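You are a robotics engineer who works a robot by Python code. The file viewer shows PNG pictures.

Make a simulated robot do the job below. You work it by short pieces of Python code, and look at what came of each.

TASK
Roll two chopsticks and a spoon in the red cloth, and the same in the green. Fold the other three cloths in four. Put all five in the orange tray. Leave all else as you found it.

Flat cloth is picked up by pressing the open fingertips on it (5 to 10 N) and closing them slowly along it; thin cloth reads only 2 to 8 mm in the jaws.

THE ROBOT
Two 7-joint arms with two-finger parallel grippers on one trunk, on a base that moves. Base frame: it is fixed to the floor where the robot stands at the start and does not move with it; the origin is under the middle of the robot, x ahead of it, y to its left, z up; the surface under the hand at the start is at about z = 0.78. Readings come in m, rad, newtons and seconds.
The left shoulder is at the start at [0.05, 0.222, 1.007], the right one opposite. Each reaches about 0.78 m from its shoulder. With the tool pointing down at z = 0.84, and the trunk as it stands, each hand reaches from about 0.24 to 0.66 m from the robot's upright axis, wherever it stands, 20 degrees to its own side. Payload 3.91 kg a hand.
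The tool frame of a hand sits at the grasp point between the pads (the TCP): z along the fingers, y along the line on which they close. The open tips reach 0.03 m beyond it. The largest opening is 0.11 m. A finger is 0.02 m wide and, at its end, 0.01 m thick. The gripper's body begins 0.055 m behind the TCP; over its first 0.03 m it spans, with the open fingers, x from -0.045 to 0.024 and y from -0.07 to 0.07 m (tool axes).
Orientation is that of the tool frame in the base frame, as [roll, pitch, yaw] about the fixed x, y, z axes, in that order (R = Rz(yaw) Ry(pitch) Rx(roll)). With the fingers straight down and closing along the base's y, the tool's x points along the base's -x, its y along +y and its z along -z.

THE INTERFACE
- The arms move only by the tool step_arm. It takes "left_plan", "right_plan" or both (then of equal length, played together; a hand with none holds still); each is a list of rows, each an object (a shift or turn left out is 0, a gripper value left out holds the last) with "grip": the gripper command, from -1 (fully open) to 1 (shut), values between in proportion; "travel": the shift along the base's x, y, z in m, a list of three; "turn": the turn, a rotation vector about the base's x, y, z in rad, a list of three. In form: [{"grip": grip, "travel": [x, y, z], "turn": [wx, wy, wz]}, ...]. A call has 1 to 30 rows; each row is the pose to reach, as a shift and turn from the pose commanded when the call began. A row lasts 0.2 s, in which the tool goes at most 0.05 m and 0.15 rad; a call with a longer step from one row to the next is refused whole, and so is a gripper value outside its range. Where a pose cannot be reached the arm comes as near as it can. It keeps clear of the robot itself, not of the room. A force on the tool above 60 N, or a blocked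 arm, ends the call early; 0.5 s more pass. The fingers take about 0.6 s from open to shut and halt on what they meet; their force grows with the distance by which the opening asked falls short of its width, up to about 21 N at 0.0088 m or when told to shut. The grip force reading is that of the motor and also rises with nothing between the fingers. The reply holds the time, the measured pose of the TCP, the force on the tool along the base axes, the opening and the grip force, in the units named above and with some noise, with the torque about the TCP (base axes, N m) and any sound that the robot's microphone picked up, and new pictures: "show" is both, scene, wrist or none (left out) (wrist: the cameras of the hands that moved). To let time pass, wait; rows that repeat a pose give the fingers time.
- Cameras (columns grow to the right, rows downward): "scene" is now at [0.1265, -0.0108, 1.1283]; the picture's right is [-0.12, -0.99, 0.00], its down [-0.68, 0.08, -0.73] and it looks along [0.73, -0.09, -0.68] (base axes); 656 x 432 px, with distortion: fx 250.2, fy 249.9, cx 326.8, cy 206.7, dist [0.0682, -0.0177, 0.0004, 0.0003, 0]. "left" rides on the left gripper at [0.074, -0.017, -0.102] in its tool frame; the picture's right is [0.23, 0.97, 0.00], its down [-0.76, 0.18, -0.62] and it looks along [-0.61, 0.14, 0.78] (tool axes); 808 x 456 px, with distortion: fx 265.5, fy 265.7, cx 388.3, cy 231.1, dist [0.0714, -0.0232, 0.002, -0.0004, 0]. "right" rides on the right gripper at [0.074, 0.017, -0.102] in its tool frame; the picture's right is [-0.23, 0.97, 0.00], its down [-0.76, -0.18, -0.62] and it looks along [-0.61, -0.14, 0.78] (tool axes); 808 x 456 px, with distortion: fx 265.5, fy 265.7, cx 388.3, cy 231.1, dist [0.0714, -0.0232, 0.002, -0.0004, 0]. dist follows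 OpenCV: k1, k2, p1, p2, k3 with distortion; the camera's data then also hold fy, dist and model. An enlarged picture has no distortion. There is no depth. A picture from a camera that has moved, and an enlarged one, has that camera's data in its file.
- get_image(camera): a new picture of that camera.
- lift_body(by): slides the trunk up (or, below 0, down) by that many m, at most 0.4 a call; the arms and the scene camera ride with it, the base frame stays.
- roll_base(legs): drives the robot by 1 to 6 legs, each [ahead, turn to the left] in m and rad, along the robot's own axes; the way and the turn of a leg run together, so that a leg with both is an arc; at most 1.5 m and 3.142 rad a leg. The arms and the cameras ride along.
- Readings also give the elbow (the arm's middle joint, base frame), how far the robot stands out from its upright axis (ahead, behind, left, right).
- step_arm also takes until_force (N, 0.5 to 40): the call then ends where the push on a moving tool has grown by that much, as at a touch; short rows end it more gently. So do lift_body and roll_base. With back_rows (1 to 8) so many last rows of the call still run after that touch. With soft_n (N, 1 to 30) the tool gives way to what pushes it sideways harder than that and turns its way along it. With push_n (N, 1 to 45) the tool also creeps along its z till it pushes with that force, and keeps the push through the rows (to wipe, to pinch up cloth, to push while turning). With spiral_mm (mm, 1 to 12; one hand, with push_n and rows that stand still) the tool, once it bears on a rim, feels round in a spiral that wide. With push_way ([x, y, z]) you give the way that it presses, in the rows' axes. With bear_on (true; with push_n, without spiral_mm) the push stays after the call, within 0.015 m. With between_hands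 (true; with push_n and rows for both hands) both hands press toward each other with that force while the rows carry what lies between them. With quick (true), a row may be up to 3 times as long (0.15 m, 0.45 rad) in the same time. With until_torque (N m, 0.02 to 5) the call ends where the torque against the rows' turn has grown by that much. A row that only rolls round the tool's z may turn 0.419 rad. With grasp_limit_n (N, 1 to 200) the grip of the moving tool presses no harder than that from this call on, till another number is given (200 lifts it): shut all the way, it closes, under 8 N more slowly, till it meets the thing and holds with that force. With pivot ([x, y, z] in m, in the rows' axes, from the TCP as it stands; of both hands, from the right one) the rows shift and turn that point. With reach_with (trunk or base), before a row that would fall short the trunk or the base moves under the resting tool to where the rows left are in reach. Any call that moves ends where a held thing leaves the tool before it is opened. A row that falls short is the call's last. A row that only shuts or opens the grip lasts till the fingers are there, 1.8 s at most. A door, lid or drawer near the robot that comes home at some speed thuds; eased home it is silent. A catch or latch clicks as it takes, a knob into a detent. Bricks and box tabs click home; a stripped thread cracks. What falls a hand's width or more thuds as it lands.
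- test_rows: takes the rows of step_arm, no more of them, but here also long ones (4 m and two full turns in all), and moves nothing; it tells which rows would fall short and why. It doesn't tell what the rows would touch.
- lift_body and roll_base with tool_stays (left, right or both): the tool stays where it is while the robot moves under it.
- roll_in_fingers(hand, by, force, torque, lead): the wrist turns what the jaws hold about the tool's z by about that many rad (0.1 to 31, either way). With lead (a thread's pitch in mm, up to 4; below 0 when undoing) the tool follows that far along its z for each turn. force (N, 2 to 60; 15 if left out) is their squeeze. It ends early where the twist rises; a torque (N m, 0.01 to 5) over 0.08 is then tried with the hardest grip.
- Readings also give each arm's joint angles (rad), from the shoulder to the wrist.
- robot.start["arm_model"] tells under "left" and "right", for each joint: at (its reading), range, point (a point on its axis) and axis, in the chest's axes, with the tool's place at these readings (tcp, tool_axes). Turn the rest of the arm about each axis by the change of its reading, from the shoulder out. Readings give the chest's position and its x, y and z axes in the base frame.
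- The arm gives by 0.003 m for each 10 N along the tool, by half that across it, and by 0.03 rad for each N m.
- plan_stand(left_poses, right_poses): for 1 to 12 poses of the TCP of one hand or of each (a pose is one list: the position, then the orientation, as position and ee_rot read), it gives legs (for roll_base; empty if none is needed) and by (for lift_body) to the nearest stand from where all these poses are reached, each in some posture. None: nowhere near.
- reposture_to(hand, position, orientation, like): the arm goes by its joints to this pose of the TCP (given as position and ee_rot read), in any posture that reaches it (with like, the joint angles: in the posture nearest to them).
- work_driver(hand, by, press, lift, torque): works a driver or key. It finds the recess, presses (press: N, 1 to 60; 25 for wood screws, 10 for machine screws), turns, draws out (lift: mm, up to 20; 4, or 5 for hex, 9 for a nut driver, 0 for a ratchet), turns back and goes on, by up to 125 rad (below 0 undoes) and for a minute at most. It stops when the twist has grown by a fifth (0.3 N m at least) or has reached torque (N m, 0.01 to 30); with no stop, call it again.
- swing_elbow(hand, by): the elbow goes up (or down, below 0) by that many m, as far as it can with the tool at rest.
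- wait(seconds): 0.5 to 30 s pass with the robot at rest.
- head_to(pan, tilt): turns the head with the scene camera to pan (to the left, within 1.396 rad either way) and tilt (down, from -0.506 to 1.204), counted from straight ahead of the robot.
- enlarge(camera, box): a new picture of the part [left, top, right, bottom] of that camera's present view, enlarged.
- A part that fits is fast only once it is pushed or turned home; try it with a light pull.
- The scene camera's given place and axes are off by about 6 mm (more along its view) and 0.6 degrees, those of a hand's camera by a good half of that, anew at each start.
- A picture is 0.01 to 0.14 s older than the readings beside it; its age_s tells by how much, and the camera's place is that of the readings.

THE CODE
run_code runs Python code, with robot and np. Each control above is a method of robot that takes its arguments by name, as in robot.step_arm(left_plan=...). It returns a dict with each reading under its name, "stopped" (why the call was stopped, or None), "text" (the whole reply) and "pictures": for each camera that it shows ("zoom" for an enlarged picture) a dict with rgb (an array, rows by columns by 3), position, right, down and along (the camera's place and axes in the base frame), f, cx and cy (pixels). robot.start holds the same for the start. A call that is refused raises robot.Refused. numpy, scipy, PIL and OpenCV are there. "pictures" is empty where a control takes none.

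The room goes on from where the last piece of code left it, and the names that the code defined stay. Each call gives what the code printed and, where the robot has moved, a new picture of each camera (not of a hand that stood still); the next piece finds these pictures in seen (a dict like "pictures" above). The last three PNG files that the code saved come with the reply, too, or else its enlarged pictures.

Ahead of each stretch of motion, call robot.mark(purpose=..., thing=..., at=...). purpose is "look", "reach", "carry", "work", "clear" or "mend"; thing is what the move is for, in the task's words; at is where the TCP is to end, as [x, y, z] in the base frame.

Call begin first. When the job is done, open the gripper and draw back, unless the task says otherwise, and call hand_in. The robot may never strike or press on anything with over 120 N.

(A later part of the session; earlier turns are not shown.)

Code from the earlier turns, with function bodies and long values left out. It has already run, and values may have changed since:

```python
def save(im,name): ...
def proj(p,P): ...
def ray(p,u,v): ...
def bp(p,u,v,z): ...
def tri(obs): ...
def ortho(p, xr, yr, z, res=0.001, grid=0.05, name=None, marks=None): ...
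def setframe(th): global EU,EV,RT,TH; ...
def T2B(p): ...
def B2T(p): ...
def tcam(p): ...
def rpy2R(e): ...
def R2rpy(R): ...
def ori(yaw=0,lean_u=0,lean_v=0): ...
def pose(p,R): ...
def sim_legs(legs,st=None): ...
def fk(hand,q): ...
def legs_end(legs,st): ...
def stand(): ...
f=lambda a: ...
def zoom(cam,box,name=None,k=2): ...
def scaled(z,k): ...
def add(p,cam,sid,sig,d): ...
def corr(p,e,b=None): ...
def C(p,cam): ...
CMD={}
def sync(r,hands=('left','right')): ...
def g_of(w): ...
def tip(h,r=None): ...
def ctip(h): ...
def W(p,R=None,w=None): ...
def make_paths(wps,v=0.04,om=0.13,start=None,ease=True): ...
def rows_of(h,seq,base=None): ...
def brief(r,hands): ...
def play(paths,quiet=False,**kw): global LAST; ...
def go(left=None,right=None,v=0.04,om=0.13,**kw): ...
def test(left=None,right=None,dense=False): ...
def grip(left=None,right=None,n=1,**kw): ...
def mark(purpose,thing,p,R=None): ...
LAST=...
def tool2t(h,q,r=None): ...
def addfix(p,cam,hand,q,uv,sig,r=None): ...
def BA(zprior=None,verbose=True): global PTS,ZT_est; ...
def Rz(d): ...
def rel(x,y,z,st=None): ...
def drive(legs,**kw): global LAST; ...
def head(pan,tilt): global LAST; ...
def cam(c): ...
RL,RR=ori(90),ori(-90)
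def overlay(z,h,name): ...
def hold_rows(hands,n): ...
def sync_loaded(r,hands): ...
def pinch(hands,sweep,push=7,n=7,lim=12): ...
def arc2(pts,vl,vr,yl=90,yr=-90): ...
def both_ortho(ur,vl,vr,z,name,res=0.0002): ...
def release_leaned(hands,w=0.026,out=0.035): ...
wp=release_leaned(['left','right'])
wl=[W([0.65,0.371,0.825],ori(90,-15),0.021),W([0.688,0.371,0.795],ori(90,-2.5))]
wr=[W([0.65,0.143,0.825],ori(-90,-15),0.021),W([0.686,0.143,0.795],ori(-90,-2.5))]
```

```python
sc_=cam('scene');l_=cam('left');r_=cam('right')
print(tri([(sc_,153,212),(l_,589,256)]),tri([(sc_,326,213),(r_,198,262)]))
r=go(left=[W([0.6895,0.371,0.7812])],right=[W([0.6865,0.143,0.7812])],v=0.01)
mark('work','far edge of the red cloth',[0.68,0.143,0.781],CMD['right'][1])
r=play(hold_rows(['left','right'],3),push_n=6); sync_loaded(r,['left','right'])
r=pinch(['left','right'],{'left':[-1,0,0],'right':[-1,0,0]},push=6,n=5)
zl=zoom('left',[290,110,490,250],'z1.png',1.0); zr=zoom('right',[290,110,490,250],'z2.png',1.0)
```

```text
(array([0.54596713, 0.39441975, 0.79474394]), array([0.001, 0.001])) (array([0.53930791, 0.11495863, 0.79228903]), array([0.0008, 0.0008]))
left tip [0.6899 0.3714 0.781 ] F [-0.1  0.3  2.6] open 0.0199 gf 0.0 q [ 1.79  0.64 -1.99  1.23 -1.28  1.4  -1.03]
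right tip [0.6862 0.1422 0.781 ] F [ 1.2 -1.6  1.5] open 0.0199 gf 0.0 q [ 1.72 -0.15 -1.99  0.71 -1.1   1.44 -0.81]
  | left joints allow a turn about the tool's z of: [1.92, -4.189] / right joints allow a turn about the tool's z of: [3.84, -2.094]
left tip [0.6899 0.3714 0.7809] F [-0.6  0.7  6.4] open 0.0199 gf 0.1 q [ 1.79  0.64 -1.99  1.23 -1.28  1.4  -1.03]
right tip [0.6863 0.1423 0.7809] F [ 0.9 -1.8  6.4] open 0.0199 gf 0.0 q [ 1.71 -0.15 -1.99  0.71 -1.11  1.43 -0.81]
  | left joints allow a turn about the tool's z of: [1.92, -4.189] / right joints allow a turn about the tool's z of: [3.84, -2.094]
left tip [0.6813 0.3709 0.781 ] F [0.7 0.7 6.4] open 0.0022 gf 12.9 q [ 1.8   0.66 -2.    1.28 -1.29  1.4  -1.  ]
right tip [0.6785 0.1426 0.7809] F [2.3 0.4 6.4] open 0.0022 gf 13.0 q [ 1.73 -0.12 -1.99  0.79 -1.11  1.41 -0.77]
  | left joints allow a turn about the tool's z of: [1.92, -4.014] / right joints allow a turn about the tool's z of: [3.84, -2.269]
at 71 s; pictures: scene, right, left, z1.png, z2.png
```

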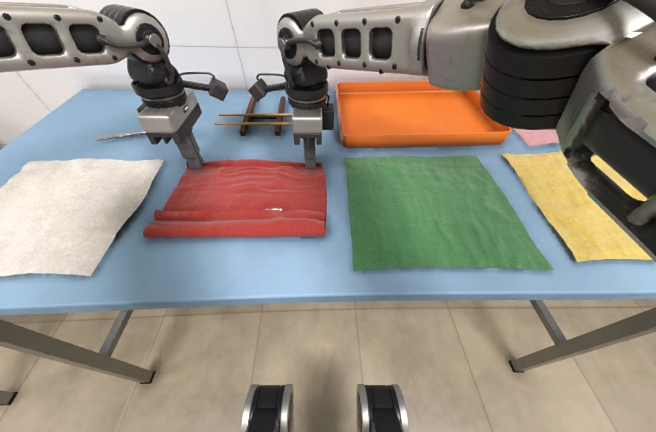

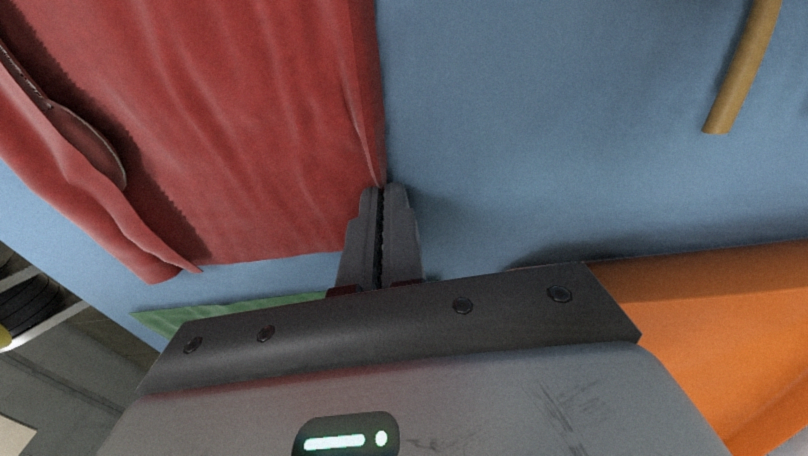

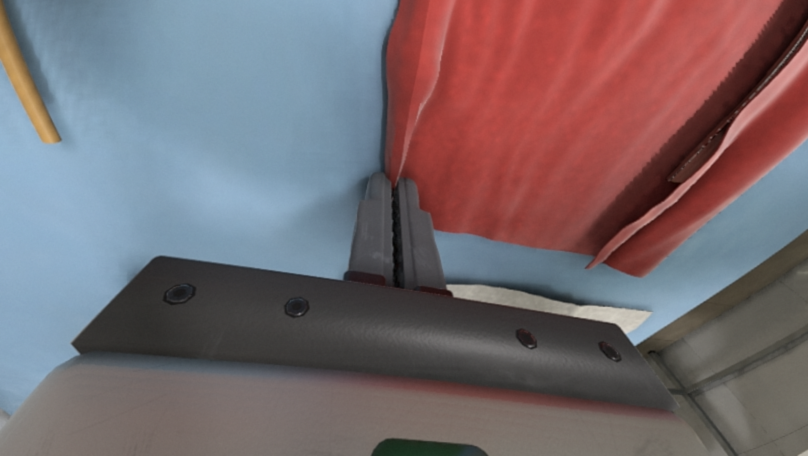

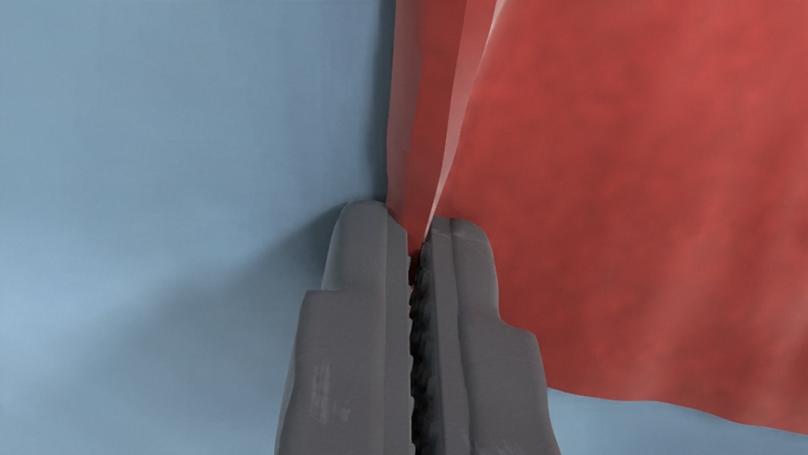

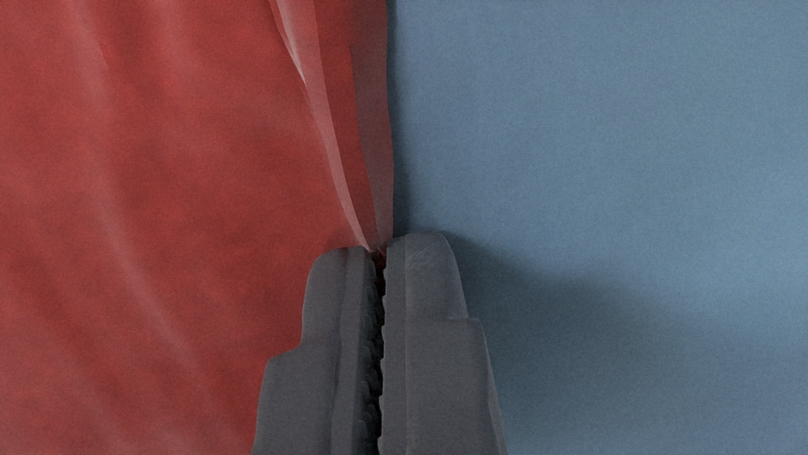

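```python
pts=[(0.672,0.812,0),(0.638,0.866,5),(0.592,0.895,10),(0.548,0.903,14),(0.495,0.891,12),(0.456,0.853,5)]
wl,wr=arc2(pts,0.371,0.1425)
wl2,wr2=arc2([(0.438,0.817,0),(0.433,0.79,0)],0.371,0.1425)
if test(left=wl+wl2,right=wr+wr2):
    mark('work','red cloth',wr2[-1][0],wr2[-1][1])
    r=go(left=wl,right=wr,v=0.022,om=0.1)
    ze=zoom('scene',[60,150,360,310],'z3.png',1.6)
```

```text
every row is in reach
left tip [0.456  0.3715 0.8511] F [-0.8 -0.5  1.8] open 0.0022 gf 13.2 q [ 2.22  1.27 -2.    2.41 -1.37  1.54 -0.45]
right tip [0.4552 0.1428 0.8518] F [0.4 2.4 0.8] open 0.002 gf 12.5 q [ 2.21  0.13 -1.89  1.99 -1.13  1.17  0.09]
  | left joints allow a turn about the tool's z of: [2.443, -3.491] / right joints allow a turn about the tool's z of: [3.142, -3.142]
at 74 s; pictures: scene, right, left, z3.png
```

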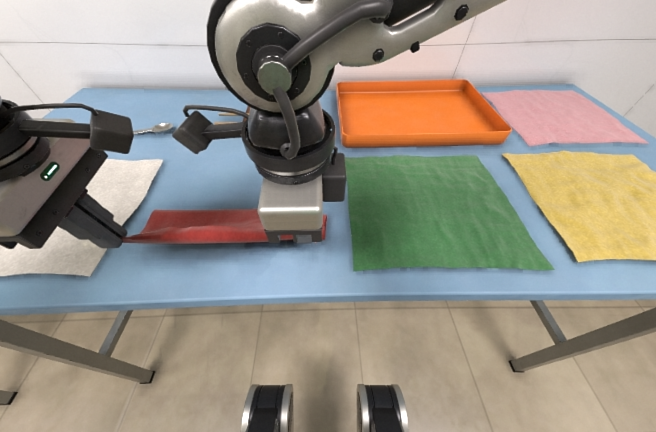

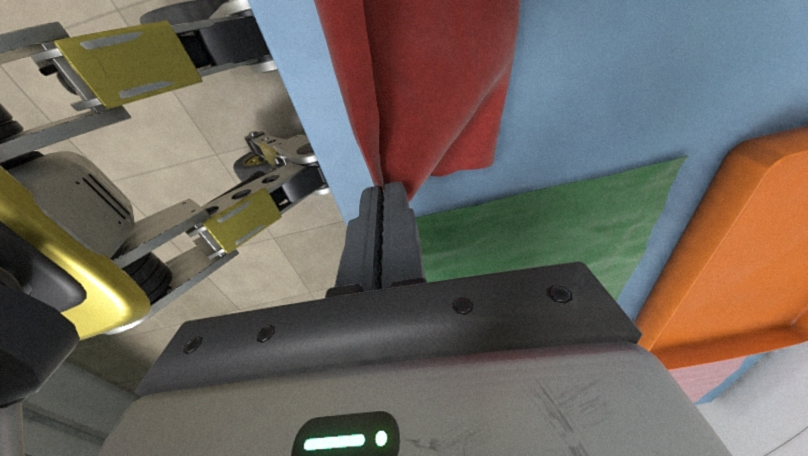

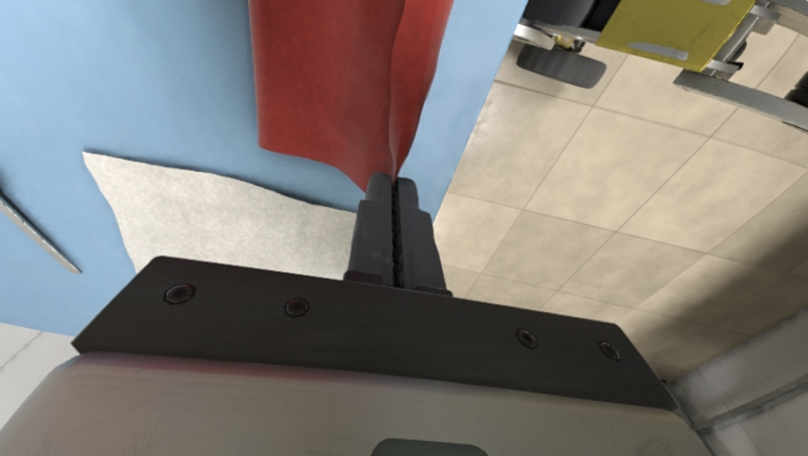

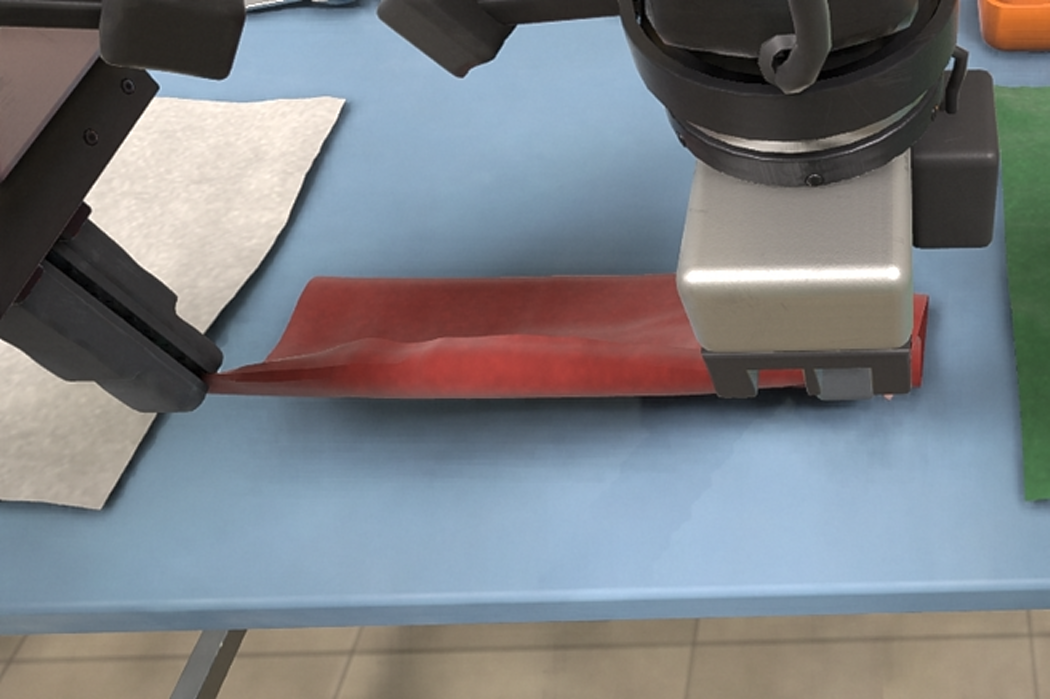

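```python
ortho(cam('scene'),(0.40,0.60),(0.08,0.43),0.795,0.0004,0.01,'o1.png')
wl2,wr2=arc2([(0.438,0.817,0),(0.431,0.792,0)],0.371,0.1425)
r=go(left=wl2,right=wr2,v=0.015,om=0.1)
ortho(cam('scene'),(0.40,0.60),(0.08,0.43),0.795,0.0004,0.01,'o2.png')
both_ortho((0.41,0.59),(0.28,0.42),(0.09,0.24),0.79,'o3.png',0.00025)
```

```text
left tip [0.4308 0.3715 0.7899] F [-0.1 -0.7  1.3] open 0.0022 gf 13.0 q [ 2.06  1.3  -2.08  2.46 -1.52  1.45 -0.42]
right tip [0.4304 0.1428 0.7901] F [2.6 1.7 1.2] open 0.002 gf 12.5 q [ 2.09  0.08 -1.98  2.03 -1.21  1.06  0.16]
  | left joints allow a turn about the tool's z of: [2.443, -3.316] / right joints allow a turn about the tool's z of: [3.316, -3.142]
at 76 s; pictures: scene, right, left, o1.png, o2.png, o3.png
```

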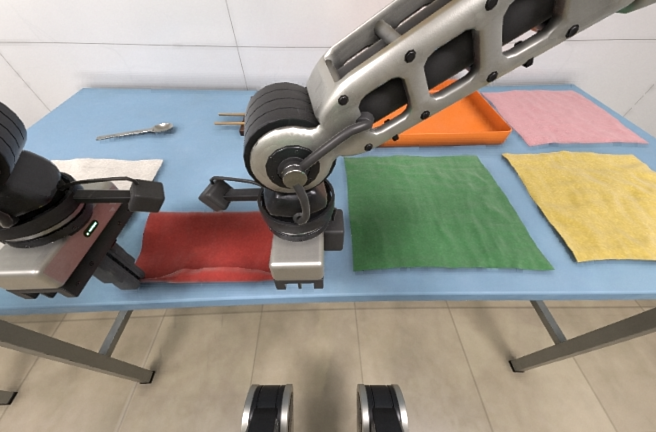

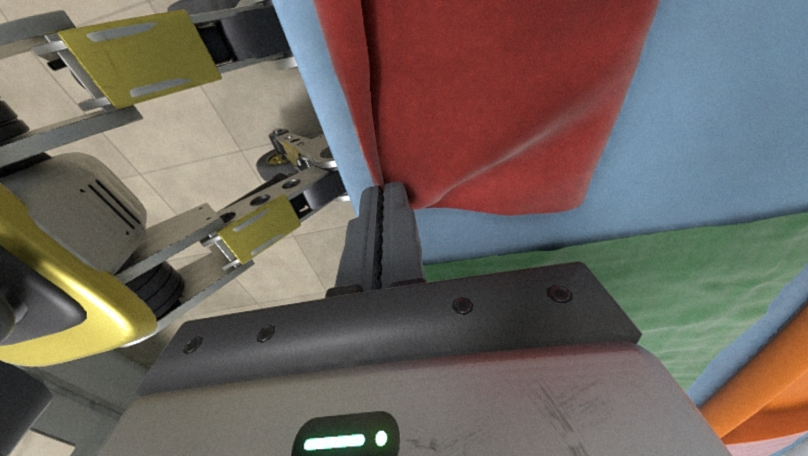

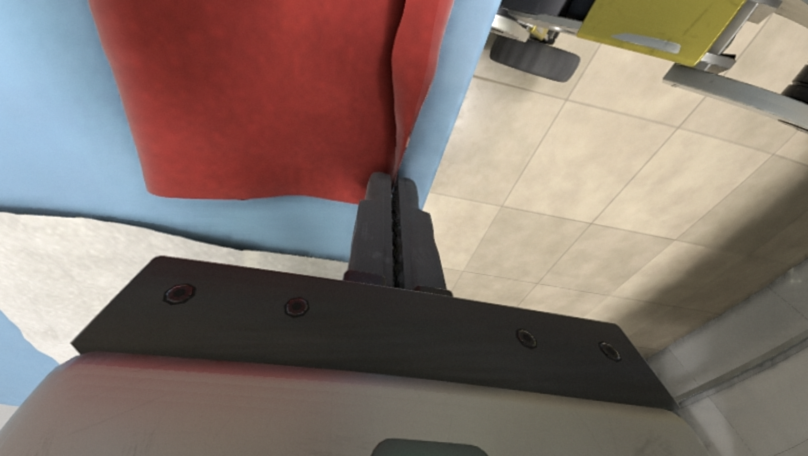

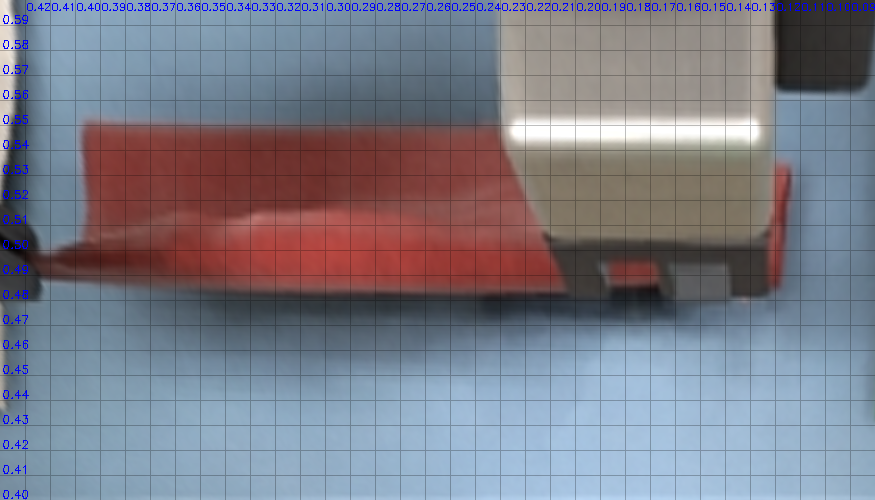

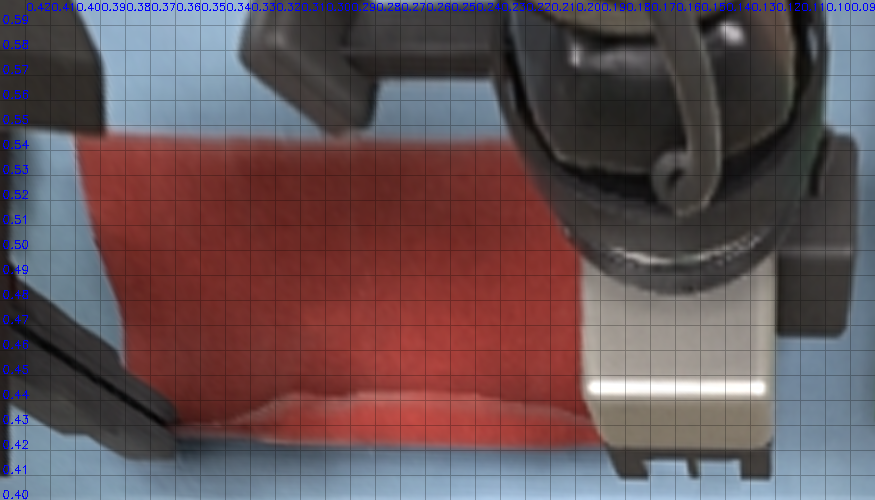

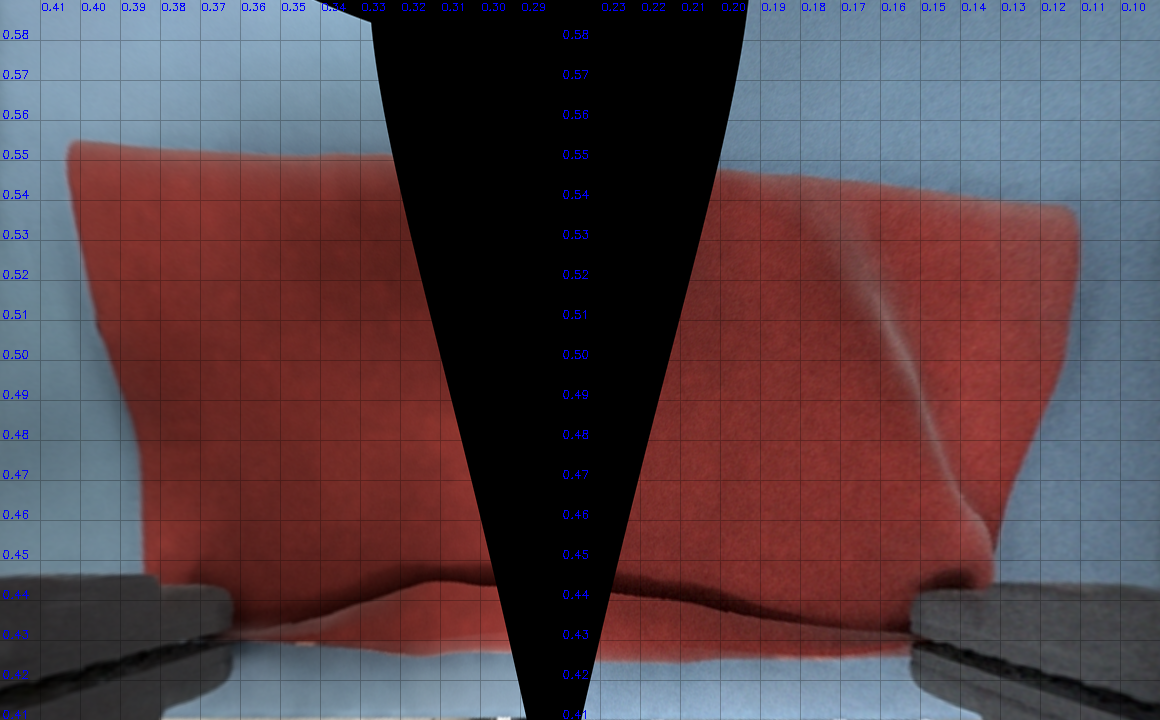

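```python
pl,pr_=ctip('left'),ctip('right')
mark('clear','red cloth',pr_+[0,0,0.04],RR)
r=go(left=[W(pl+[-0.004,0,0.002],None,0.02),W(pl+[-0.004,0,0.03])],right=[W(pr_+[-0.004,0,0.002],None,0.02),W(pr_+[-0.004,0,0.03])],v=[0.002,0.015],quiet=True)
mark('reach','red roll',[0.52,0.258,0.783],RR)
r=go(left=[W([0.50,0.44,0.85]),W([0.60,0.50,0.86],None,0.04)],right=[W([0.47,0.18,0.84],None,0.05),W([0.517,0.258,0.825],RR,0.072)],v=0.035)
ortho(cam('scene'),(0.39,0.59),(0.08,0.43),0.79,0.0004,0.01,'o2.png')
ortho(cam('right'),(0.39,0.59),(0.08,0.43),0.79,0.0004,0.01,'o1.png')
ze=zoom('scene',[100,170,340,300],'z3.png',1.6)
```

```text
left tip [0.6005 0.5    0.8577] F [0.1 0.9 0. ] open 0.0409 gf 0.1 q [ 2.06  1.14 -1.99  1.6  -1.37  1.6  -1.13]
right tip [0.5163 0.2578 0.8229] F [ 2.8 -2.2  0.2] open 0.072 gf 0.0 q [ 1.97 -0.25 -1.89  1.32 -1.06  1.3  -0.16]
  | left joints allow a turn about the tool's z of: [1.745, -4.189] / right joints allow a turn about the tool's z of: [1.92, -2.793]
at 80 s; pictures: scene, right, left, o2.png, o1.png, z3.png
```

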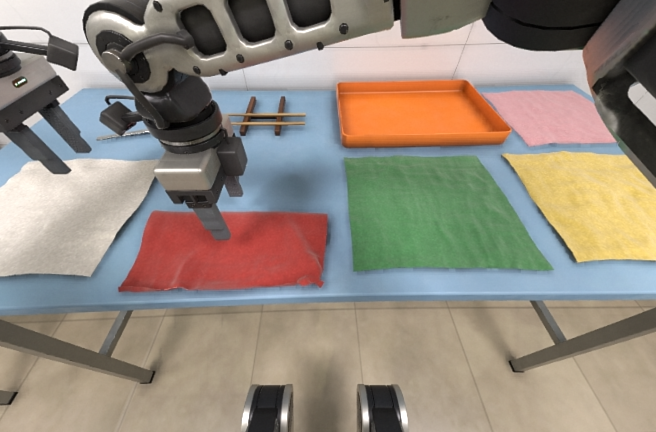

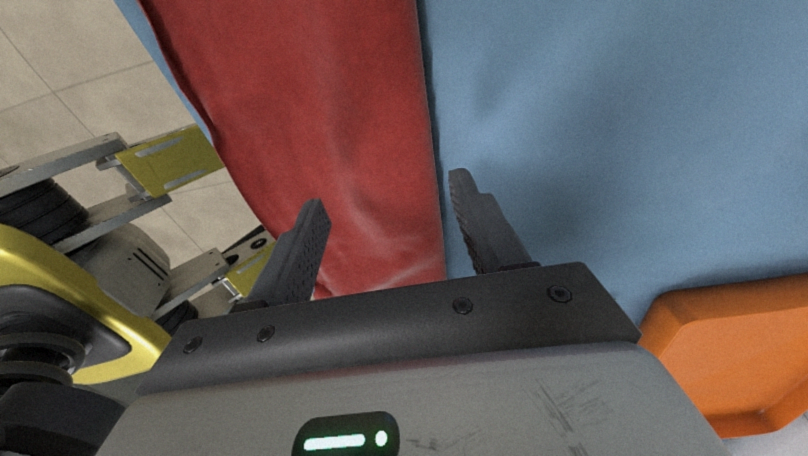

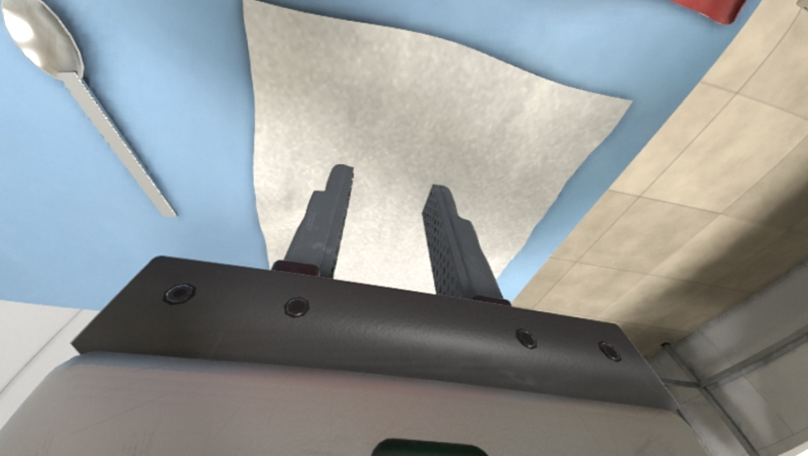

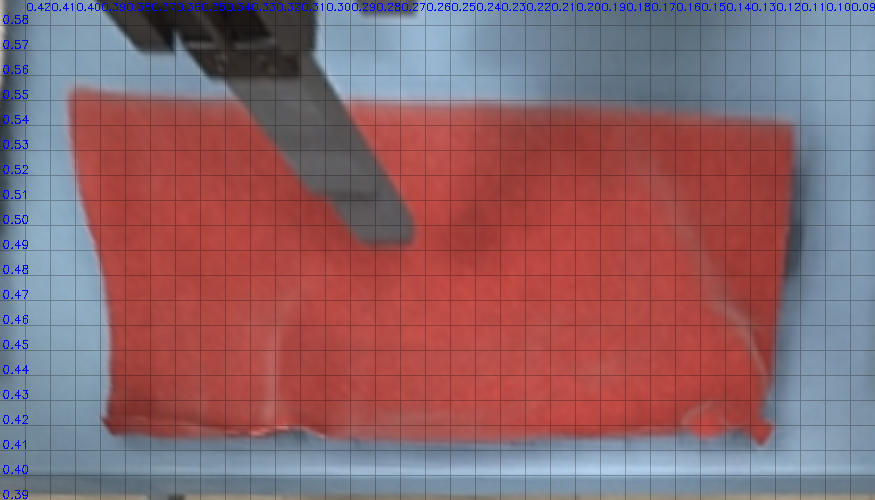

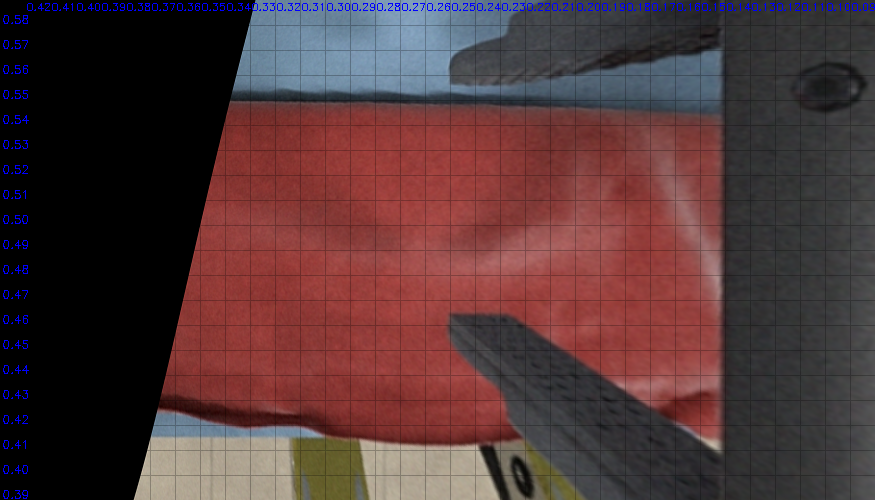

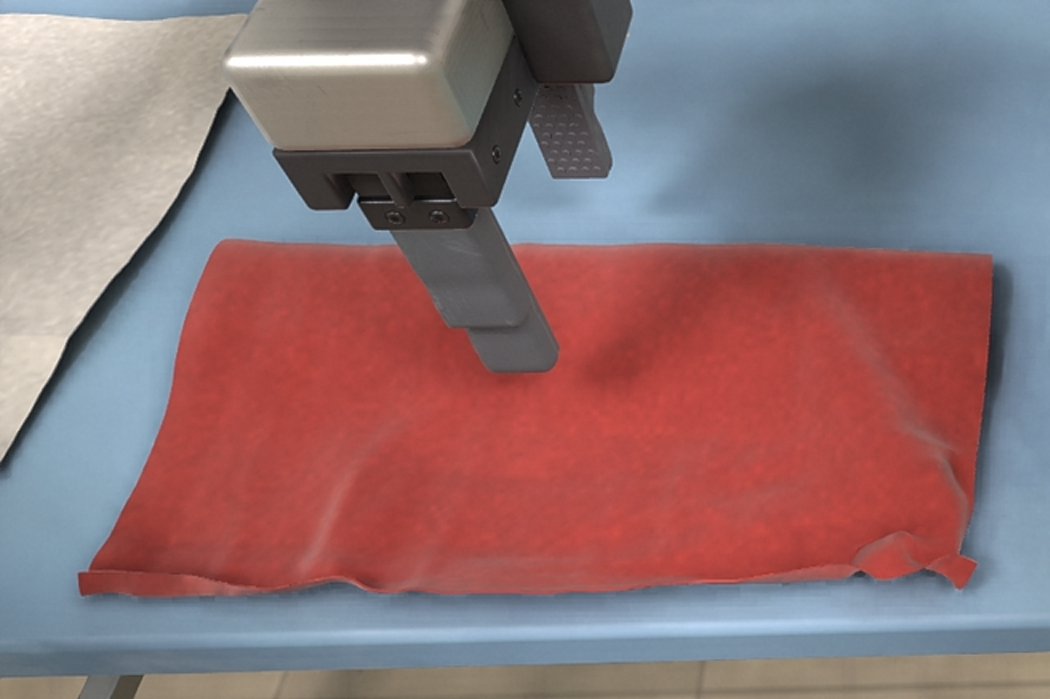

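```python
r=go(right=[W([0.5205,0.258,0.80]),W([0.5205,0.258,0.7835])],v=[0.015,0.008])
def squeeze(h,shift,lim,n=8,wend=0.0):
    w0=LAST[h+'_opening']; seq=[]
    for k in range(1,n+1): seq.append((CMD[h][0]+T2B(np.array(shift,float))*k/n,CMD[h][1],g_of(w0+(0.02-w0)*k/n)))
    seq+=[(seq[-1][0],seq[-1][1],g_of(wend))]*2
    return play({h:seq},grasp_limit_n=lim)
mark('work','red roll',[0.525,0.258,0.783],RR)
r=squeeze('right',[0.005,0,-0.0005],6)
ze=zoom('scene',[100,170,340,300],'z3.png',1.6)
```

```text
right tip [0.5197 0.2576 0.7824] F [1.8 1.6 2.2] open 0.072 gf 0.1 q [ 1.9  -0.27 -1.95  1.31 -1.11  1.23 -0.15]
  | right joints allow a turn about the tool's z of: [1.92, -2.793]
right tip [0.5255 0.2576 0.7817] F [3.2 2.6 0.9] open 0.0171 gf 5.1 q [ 1.89 -0.27 -1.96  1.29 -1.12  1.24 -0.17]
  | right joints allow a turn about the tool's z of: [1.92, -2.793]
at 86 s; pictures: scene, right, z3.png
```

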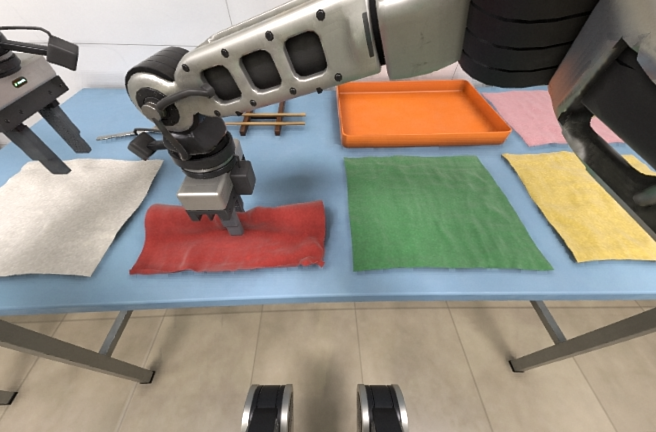

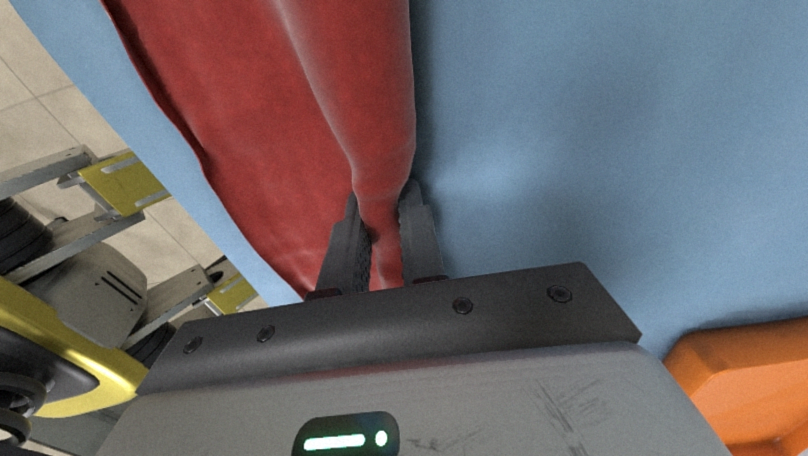

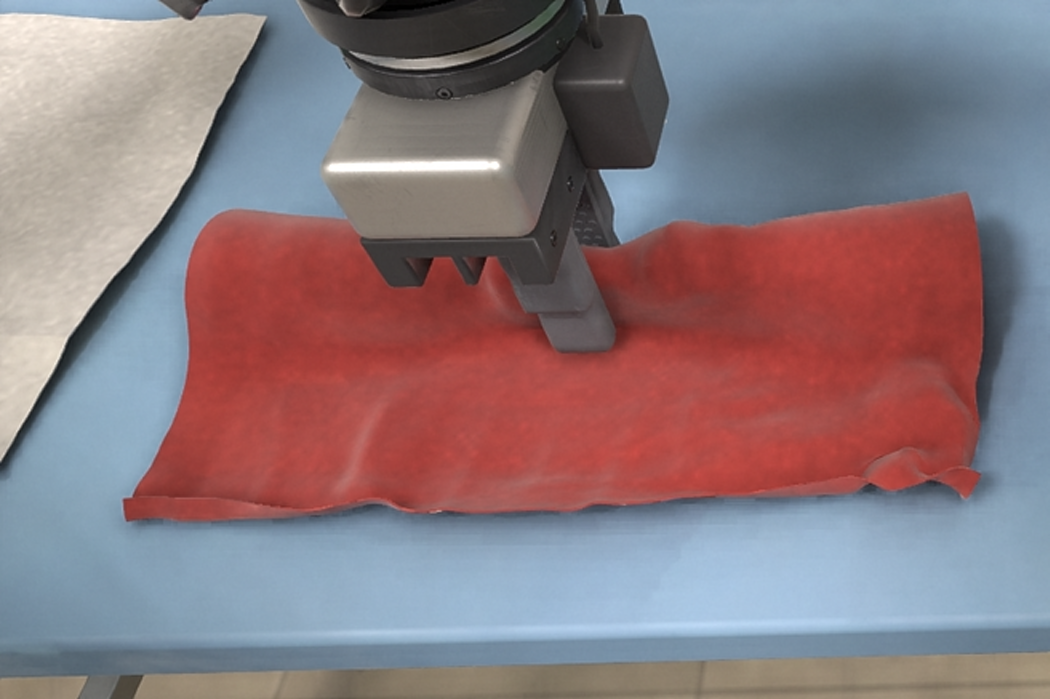

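```python
wr=[W([0.53,0.255,0.81],ori(-90,3)),W([0.56,0.245,0.855],ori(-90,12)),W([0.595,0.238,0.865],ori(-90,20))]
w2=[W([0.585,0.236,0.84],ori(-90,15)),W([0.54,0.235,0.812],ori(-90,-5)),W([0.50,0.235,0.80],ori(-90,-25)),W([0.495,0.235,0.797],ori(-90,-45))]
if test(right=wr+w2):
    mark('work','red roll',w2[-1][0],w2[-1][1])
    r=go(right=wr,v=[0.012,0.02,0.02])
    ze=zoom('scene',[100,110,340,270],'z3.png',1.6)
```

```text
every row is in reach
right tip [0.5947 0.2376 0.8635] F [1.6 2.9 1.4] open 0.0171 gf 4.4 q [ 2.13 -0.21 -1.98  1.38 -1.26  1.19 -0.11]
  | right joints allow a turn about the tool's z of: [2.618, -2.793]
at 89 s; pictures: scene, right, z3.png
```

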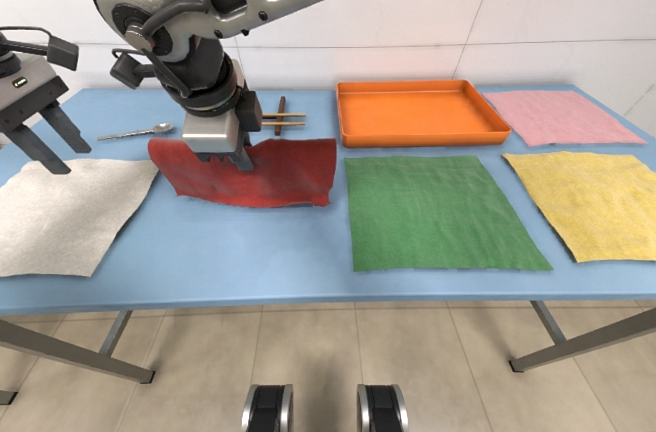

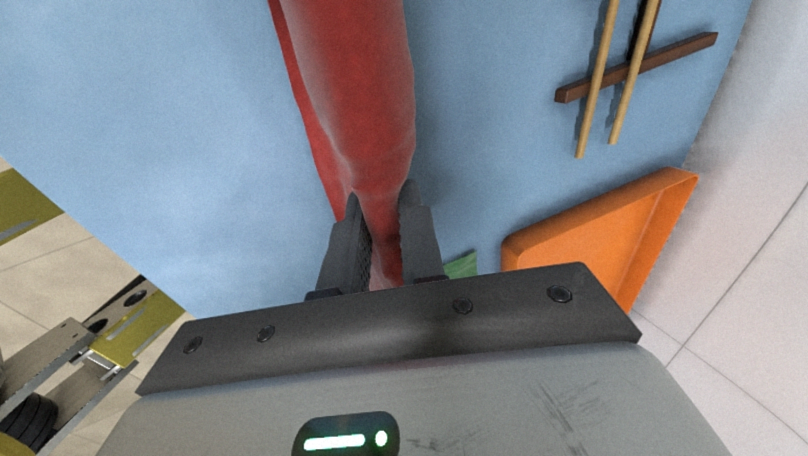

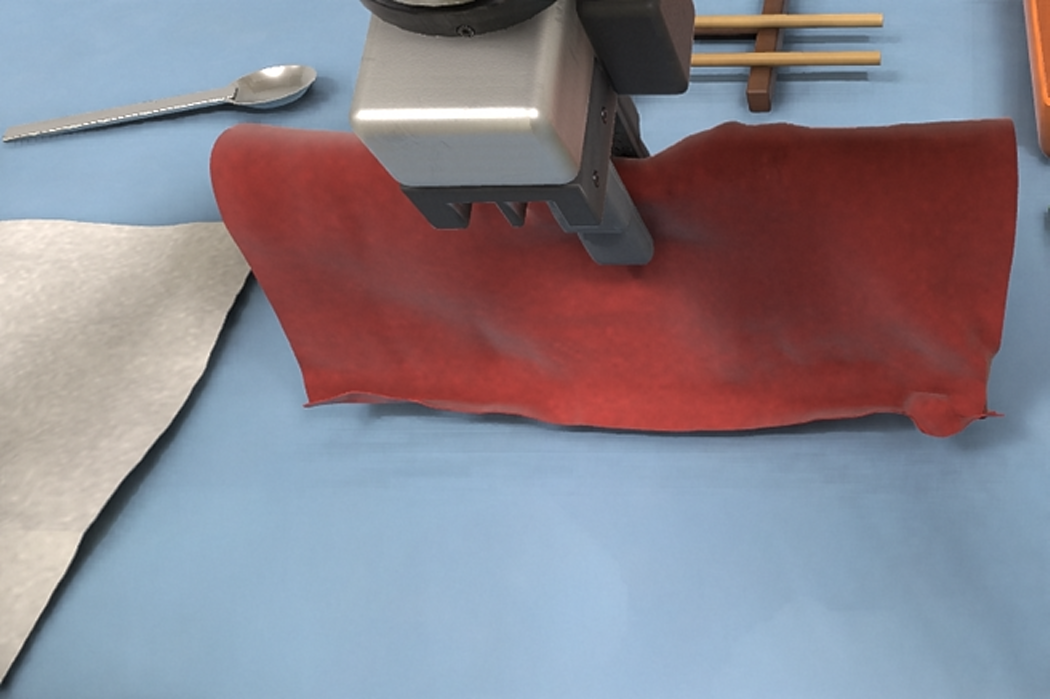

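```python
w2=[W([0.572,0.237,0.848],ori(-90,18)),W([0.53,0.236,0.828],ori(-90,8)),W([0.497,0.235,0.808],ori(-90,-12)),W([0.484,0.235,0.80],ori(-90,-30)),W([0.488,0.235,0.7975],ori(-90,-46))]
if test(right=w2):
    r=go(right=w2,v=0.015,om=0.1)
    ze=zoom('scene',[100,150,360,300],'z3.png',1.6)
    ortho(cam('right'),(0.42,0.62),(0.08,0.40),0.785,0.0004,0.01,'o1.png')
```

```text
every row is in reach
right tip [0.4874 0.2345 0.7961] F [-0.6  0.1 -0.4] open 0.0171 gf 4.3 q [ 1.54 -0.35 -1.84  0.63 -0.72  1.87 -0.58]
  | right joints allow a turn about the tool's z of: [3.665, -2.443]
at 96 s; pictures: scene, right, z3.png, o1.png
```

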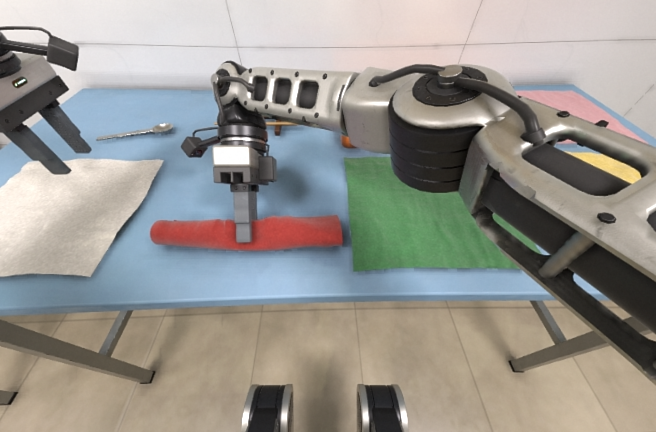

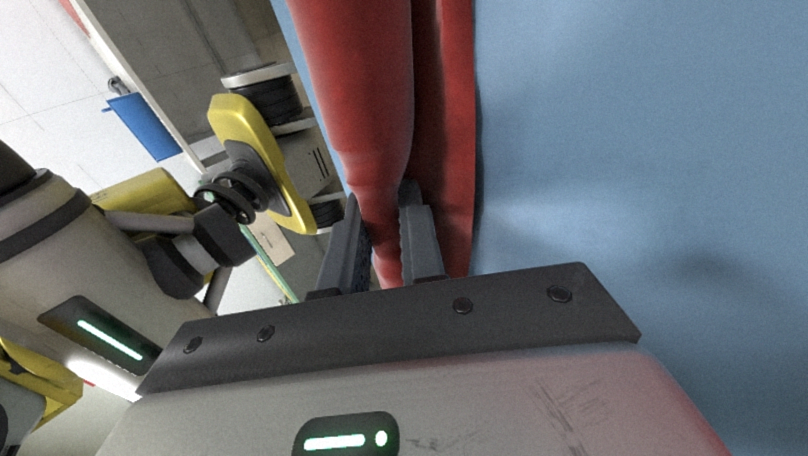

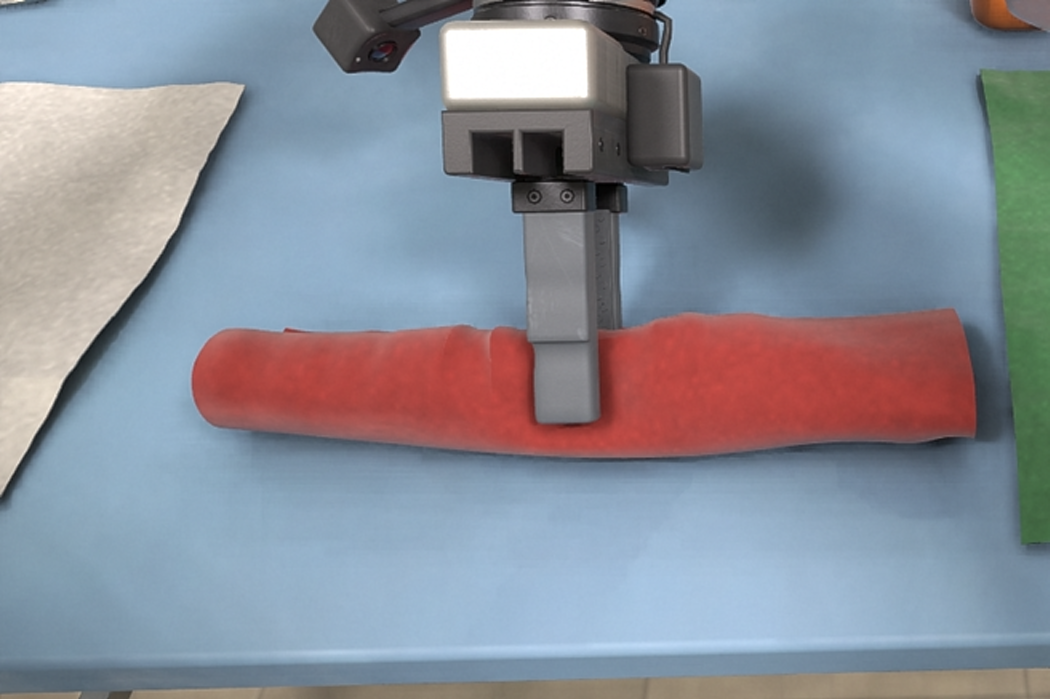

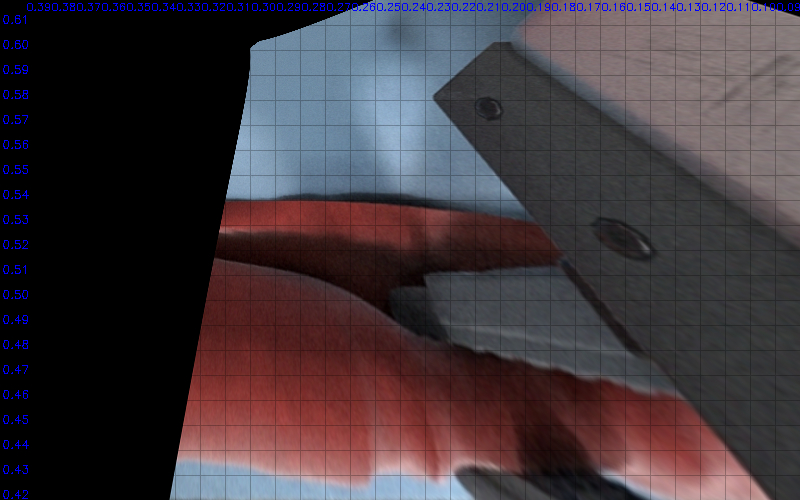

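```python
p=ctip('right'); y=np.array([-np.cos(np.radians(46)),0,np.sin(np.radians(46))])
p1=p+y*0.0105
wr=[W(p1,None,0.04),W(p1+[0.022,0,0.006],ori(-90,-42)),W(p1+[0.042,0,0.025],ori(-90,-33)),W(p1+[0.055,-0.01,0.06],ori(-90,-15))]
if test(right=wr):
    mark('clear','red roll',wr[-1][0],wr[-1][1])
    r=go(right=wr,v=[0.003,0.007,0.012,0.02],om=0.1)
    ze=zoom('scene',[120,170,360,290],'z3.png',1.6)
    ortho(cam('right'),(0.42,0.62),(0.08,0.40),0.785,0.0004,0.01,'o1.png')
```

```text
every row is in reach
right tip [0.5356 0.225  0.8636] F [0.7 1.  0.3] open 0.0409 gf 0.0 q [ 1.93 -0.19 -1.85  1.07 -0.86  1.56 -0.42]
  | right joints allow a turn about the tool's z of: [2.967, -2.618]
at 99 s; pictures: scene, right, z3.png, o1.png
```

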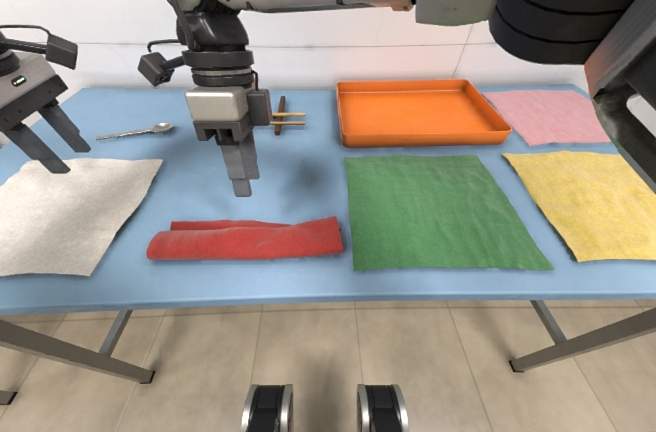

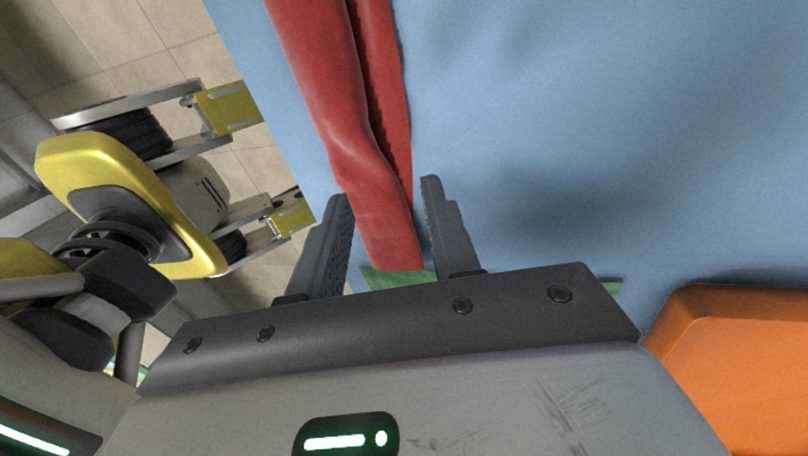

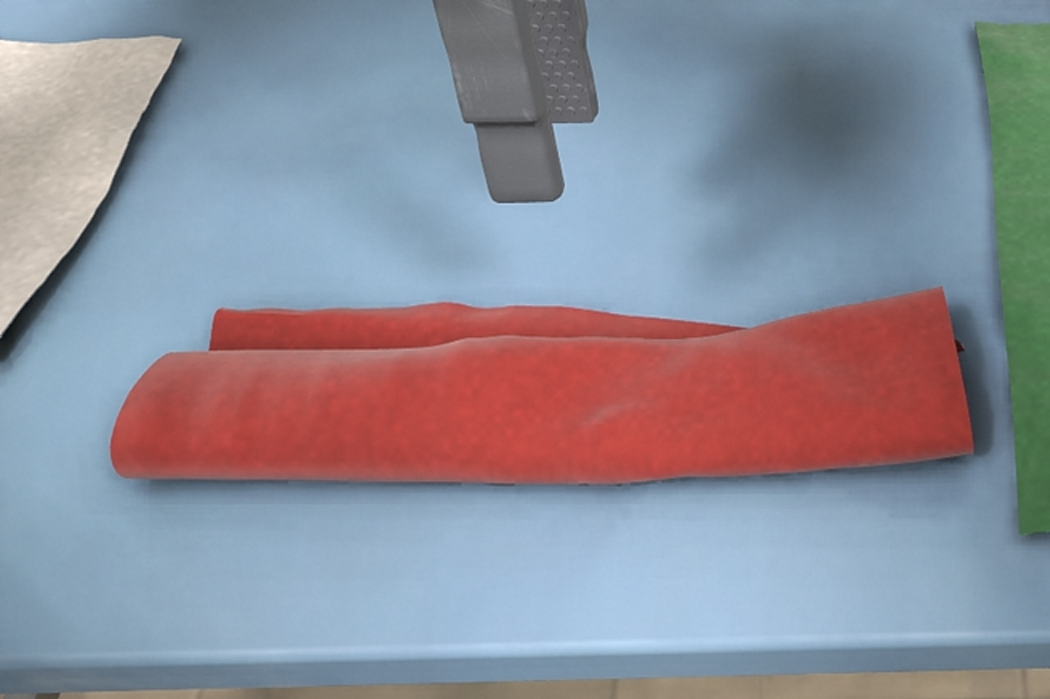

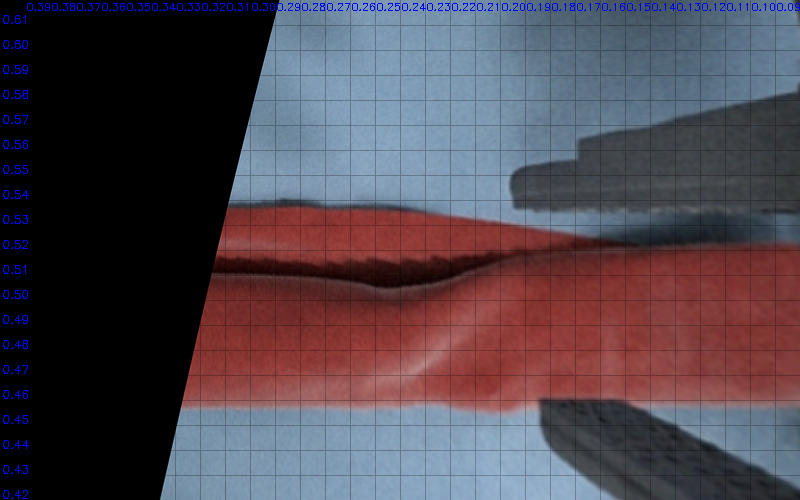

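```python
mark('reach','two chopsticks',[0.834,0.258,0.7925],RL)
r=drive([[0.085,0.0]])
wl=[W([0.76,0.38,0.86],RL,0.06),W([0.833,0.258,0.828])]
wr=[W([0.60,-0.08,0.87],RR,0.03),W([0.55,-0.34,0.86],RR,0.021)]
PG=np.array([0.513,-0.068,0.7835])
ok=test(left=wl+[W([0.834,0.258,0.7925]),W([0.8,0.24,0.84]),W(PG+[0,0,0.03]),W(PG)],right=wr+[wr[-1]]*4)
if ok:
    r=go(left=wl,right=wr,v=[0.045,0.04])
    ortho(cam('left'),(0.77,0.90),(0.16,0.38),0.798,0.00025,0.01,'o1.png',marks=[tip('left')])
    ortho(cam('scene'),(0.40,0.73),(-0.24,0.11),0.781,0.0005,0.02,'o2.png')
```

```text
stand [ 0.232  0.123 -0.027] stopped None
every row is in reach
left tip [0.8329 0.2574 0.8279] F [-0.2  0.4  1.5] open 0.0588 gf 0.1 q [ 1.78  0.24 -1.92  0.79 -1.22  1.51 -1.04]
right tip [ 0.5506 -0.3405  0.8596] F [ 1.5 -0.7  0.7] open 0.0199 gf 0.1 q [ 2.28  1.61 -2.01  1.9  -1.51  1.83 -1.29]
  | left joints allow a turn about the tool's z of: [1.92, -4.189] / right joints allow a turn about the tool's z of: [4.189, -1.571]
at 104 s; pictures: scene, right, left, o1.png, o2.png
```

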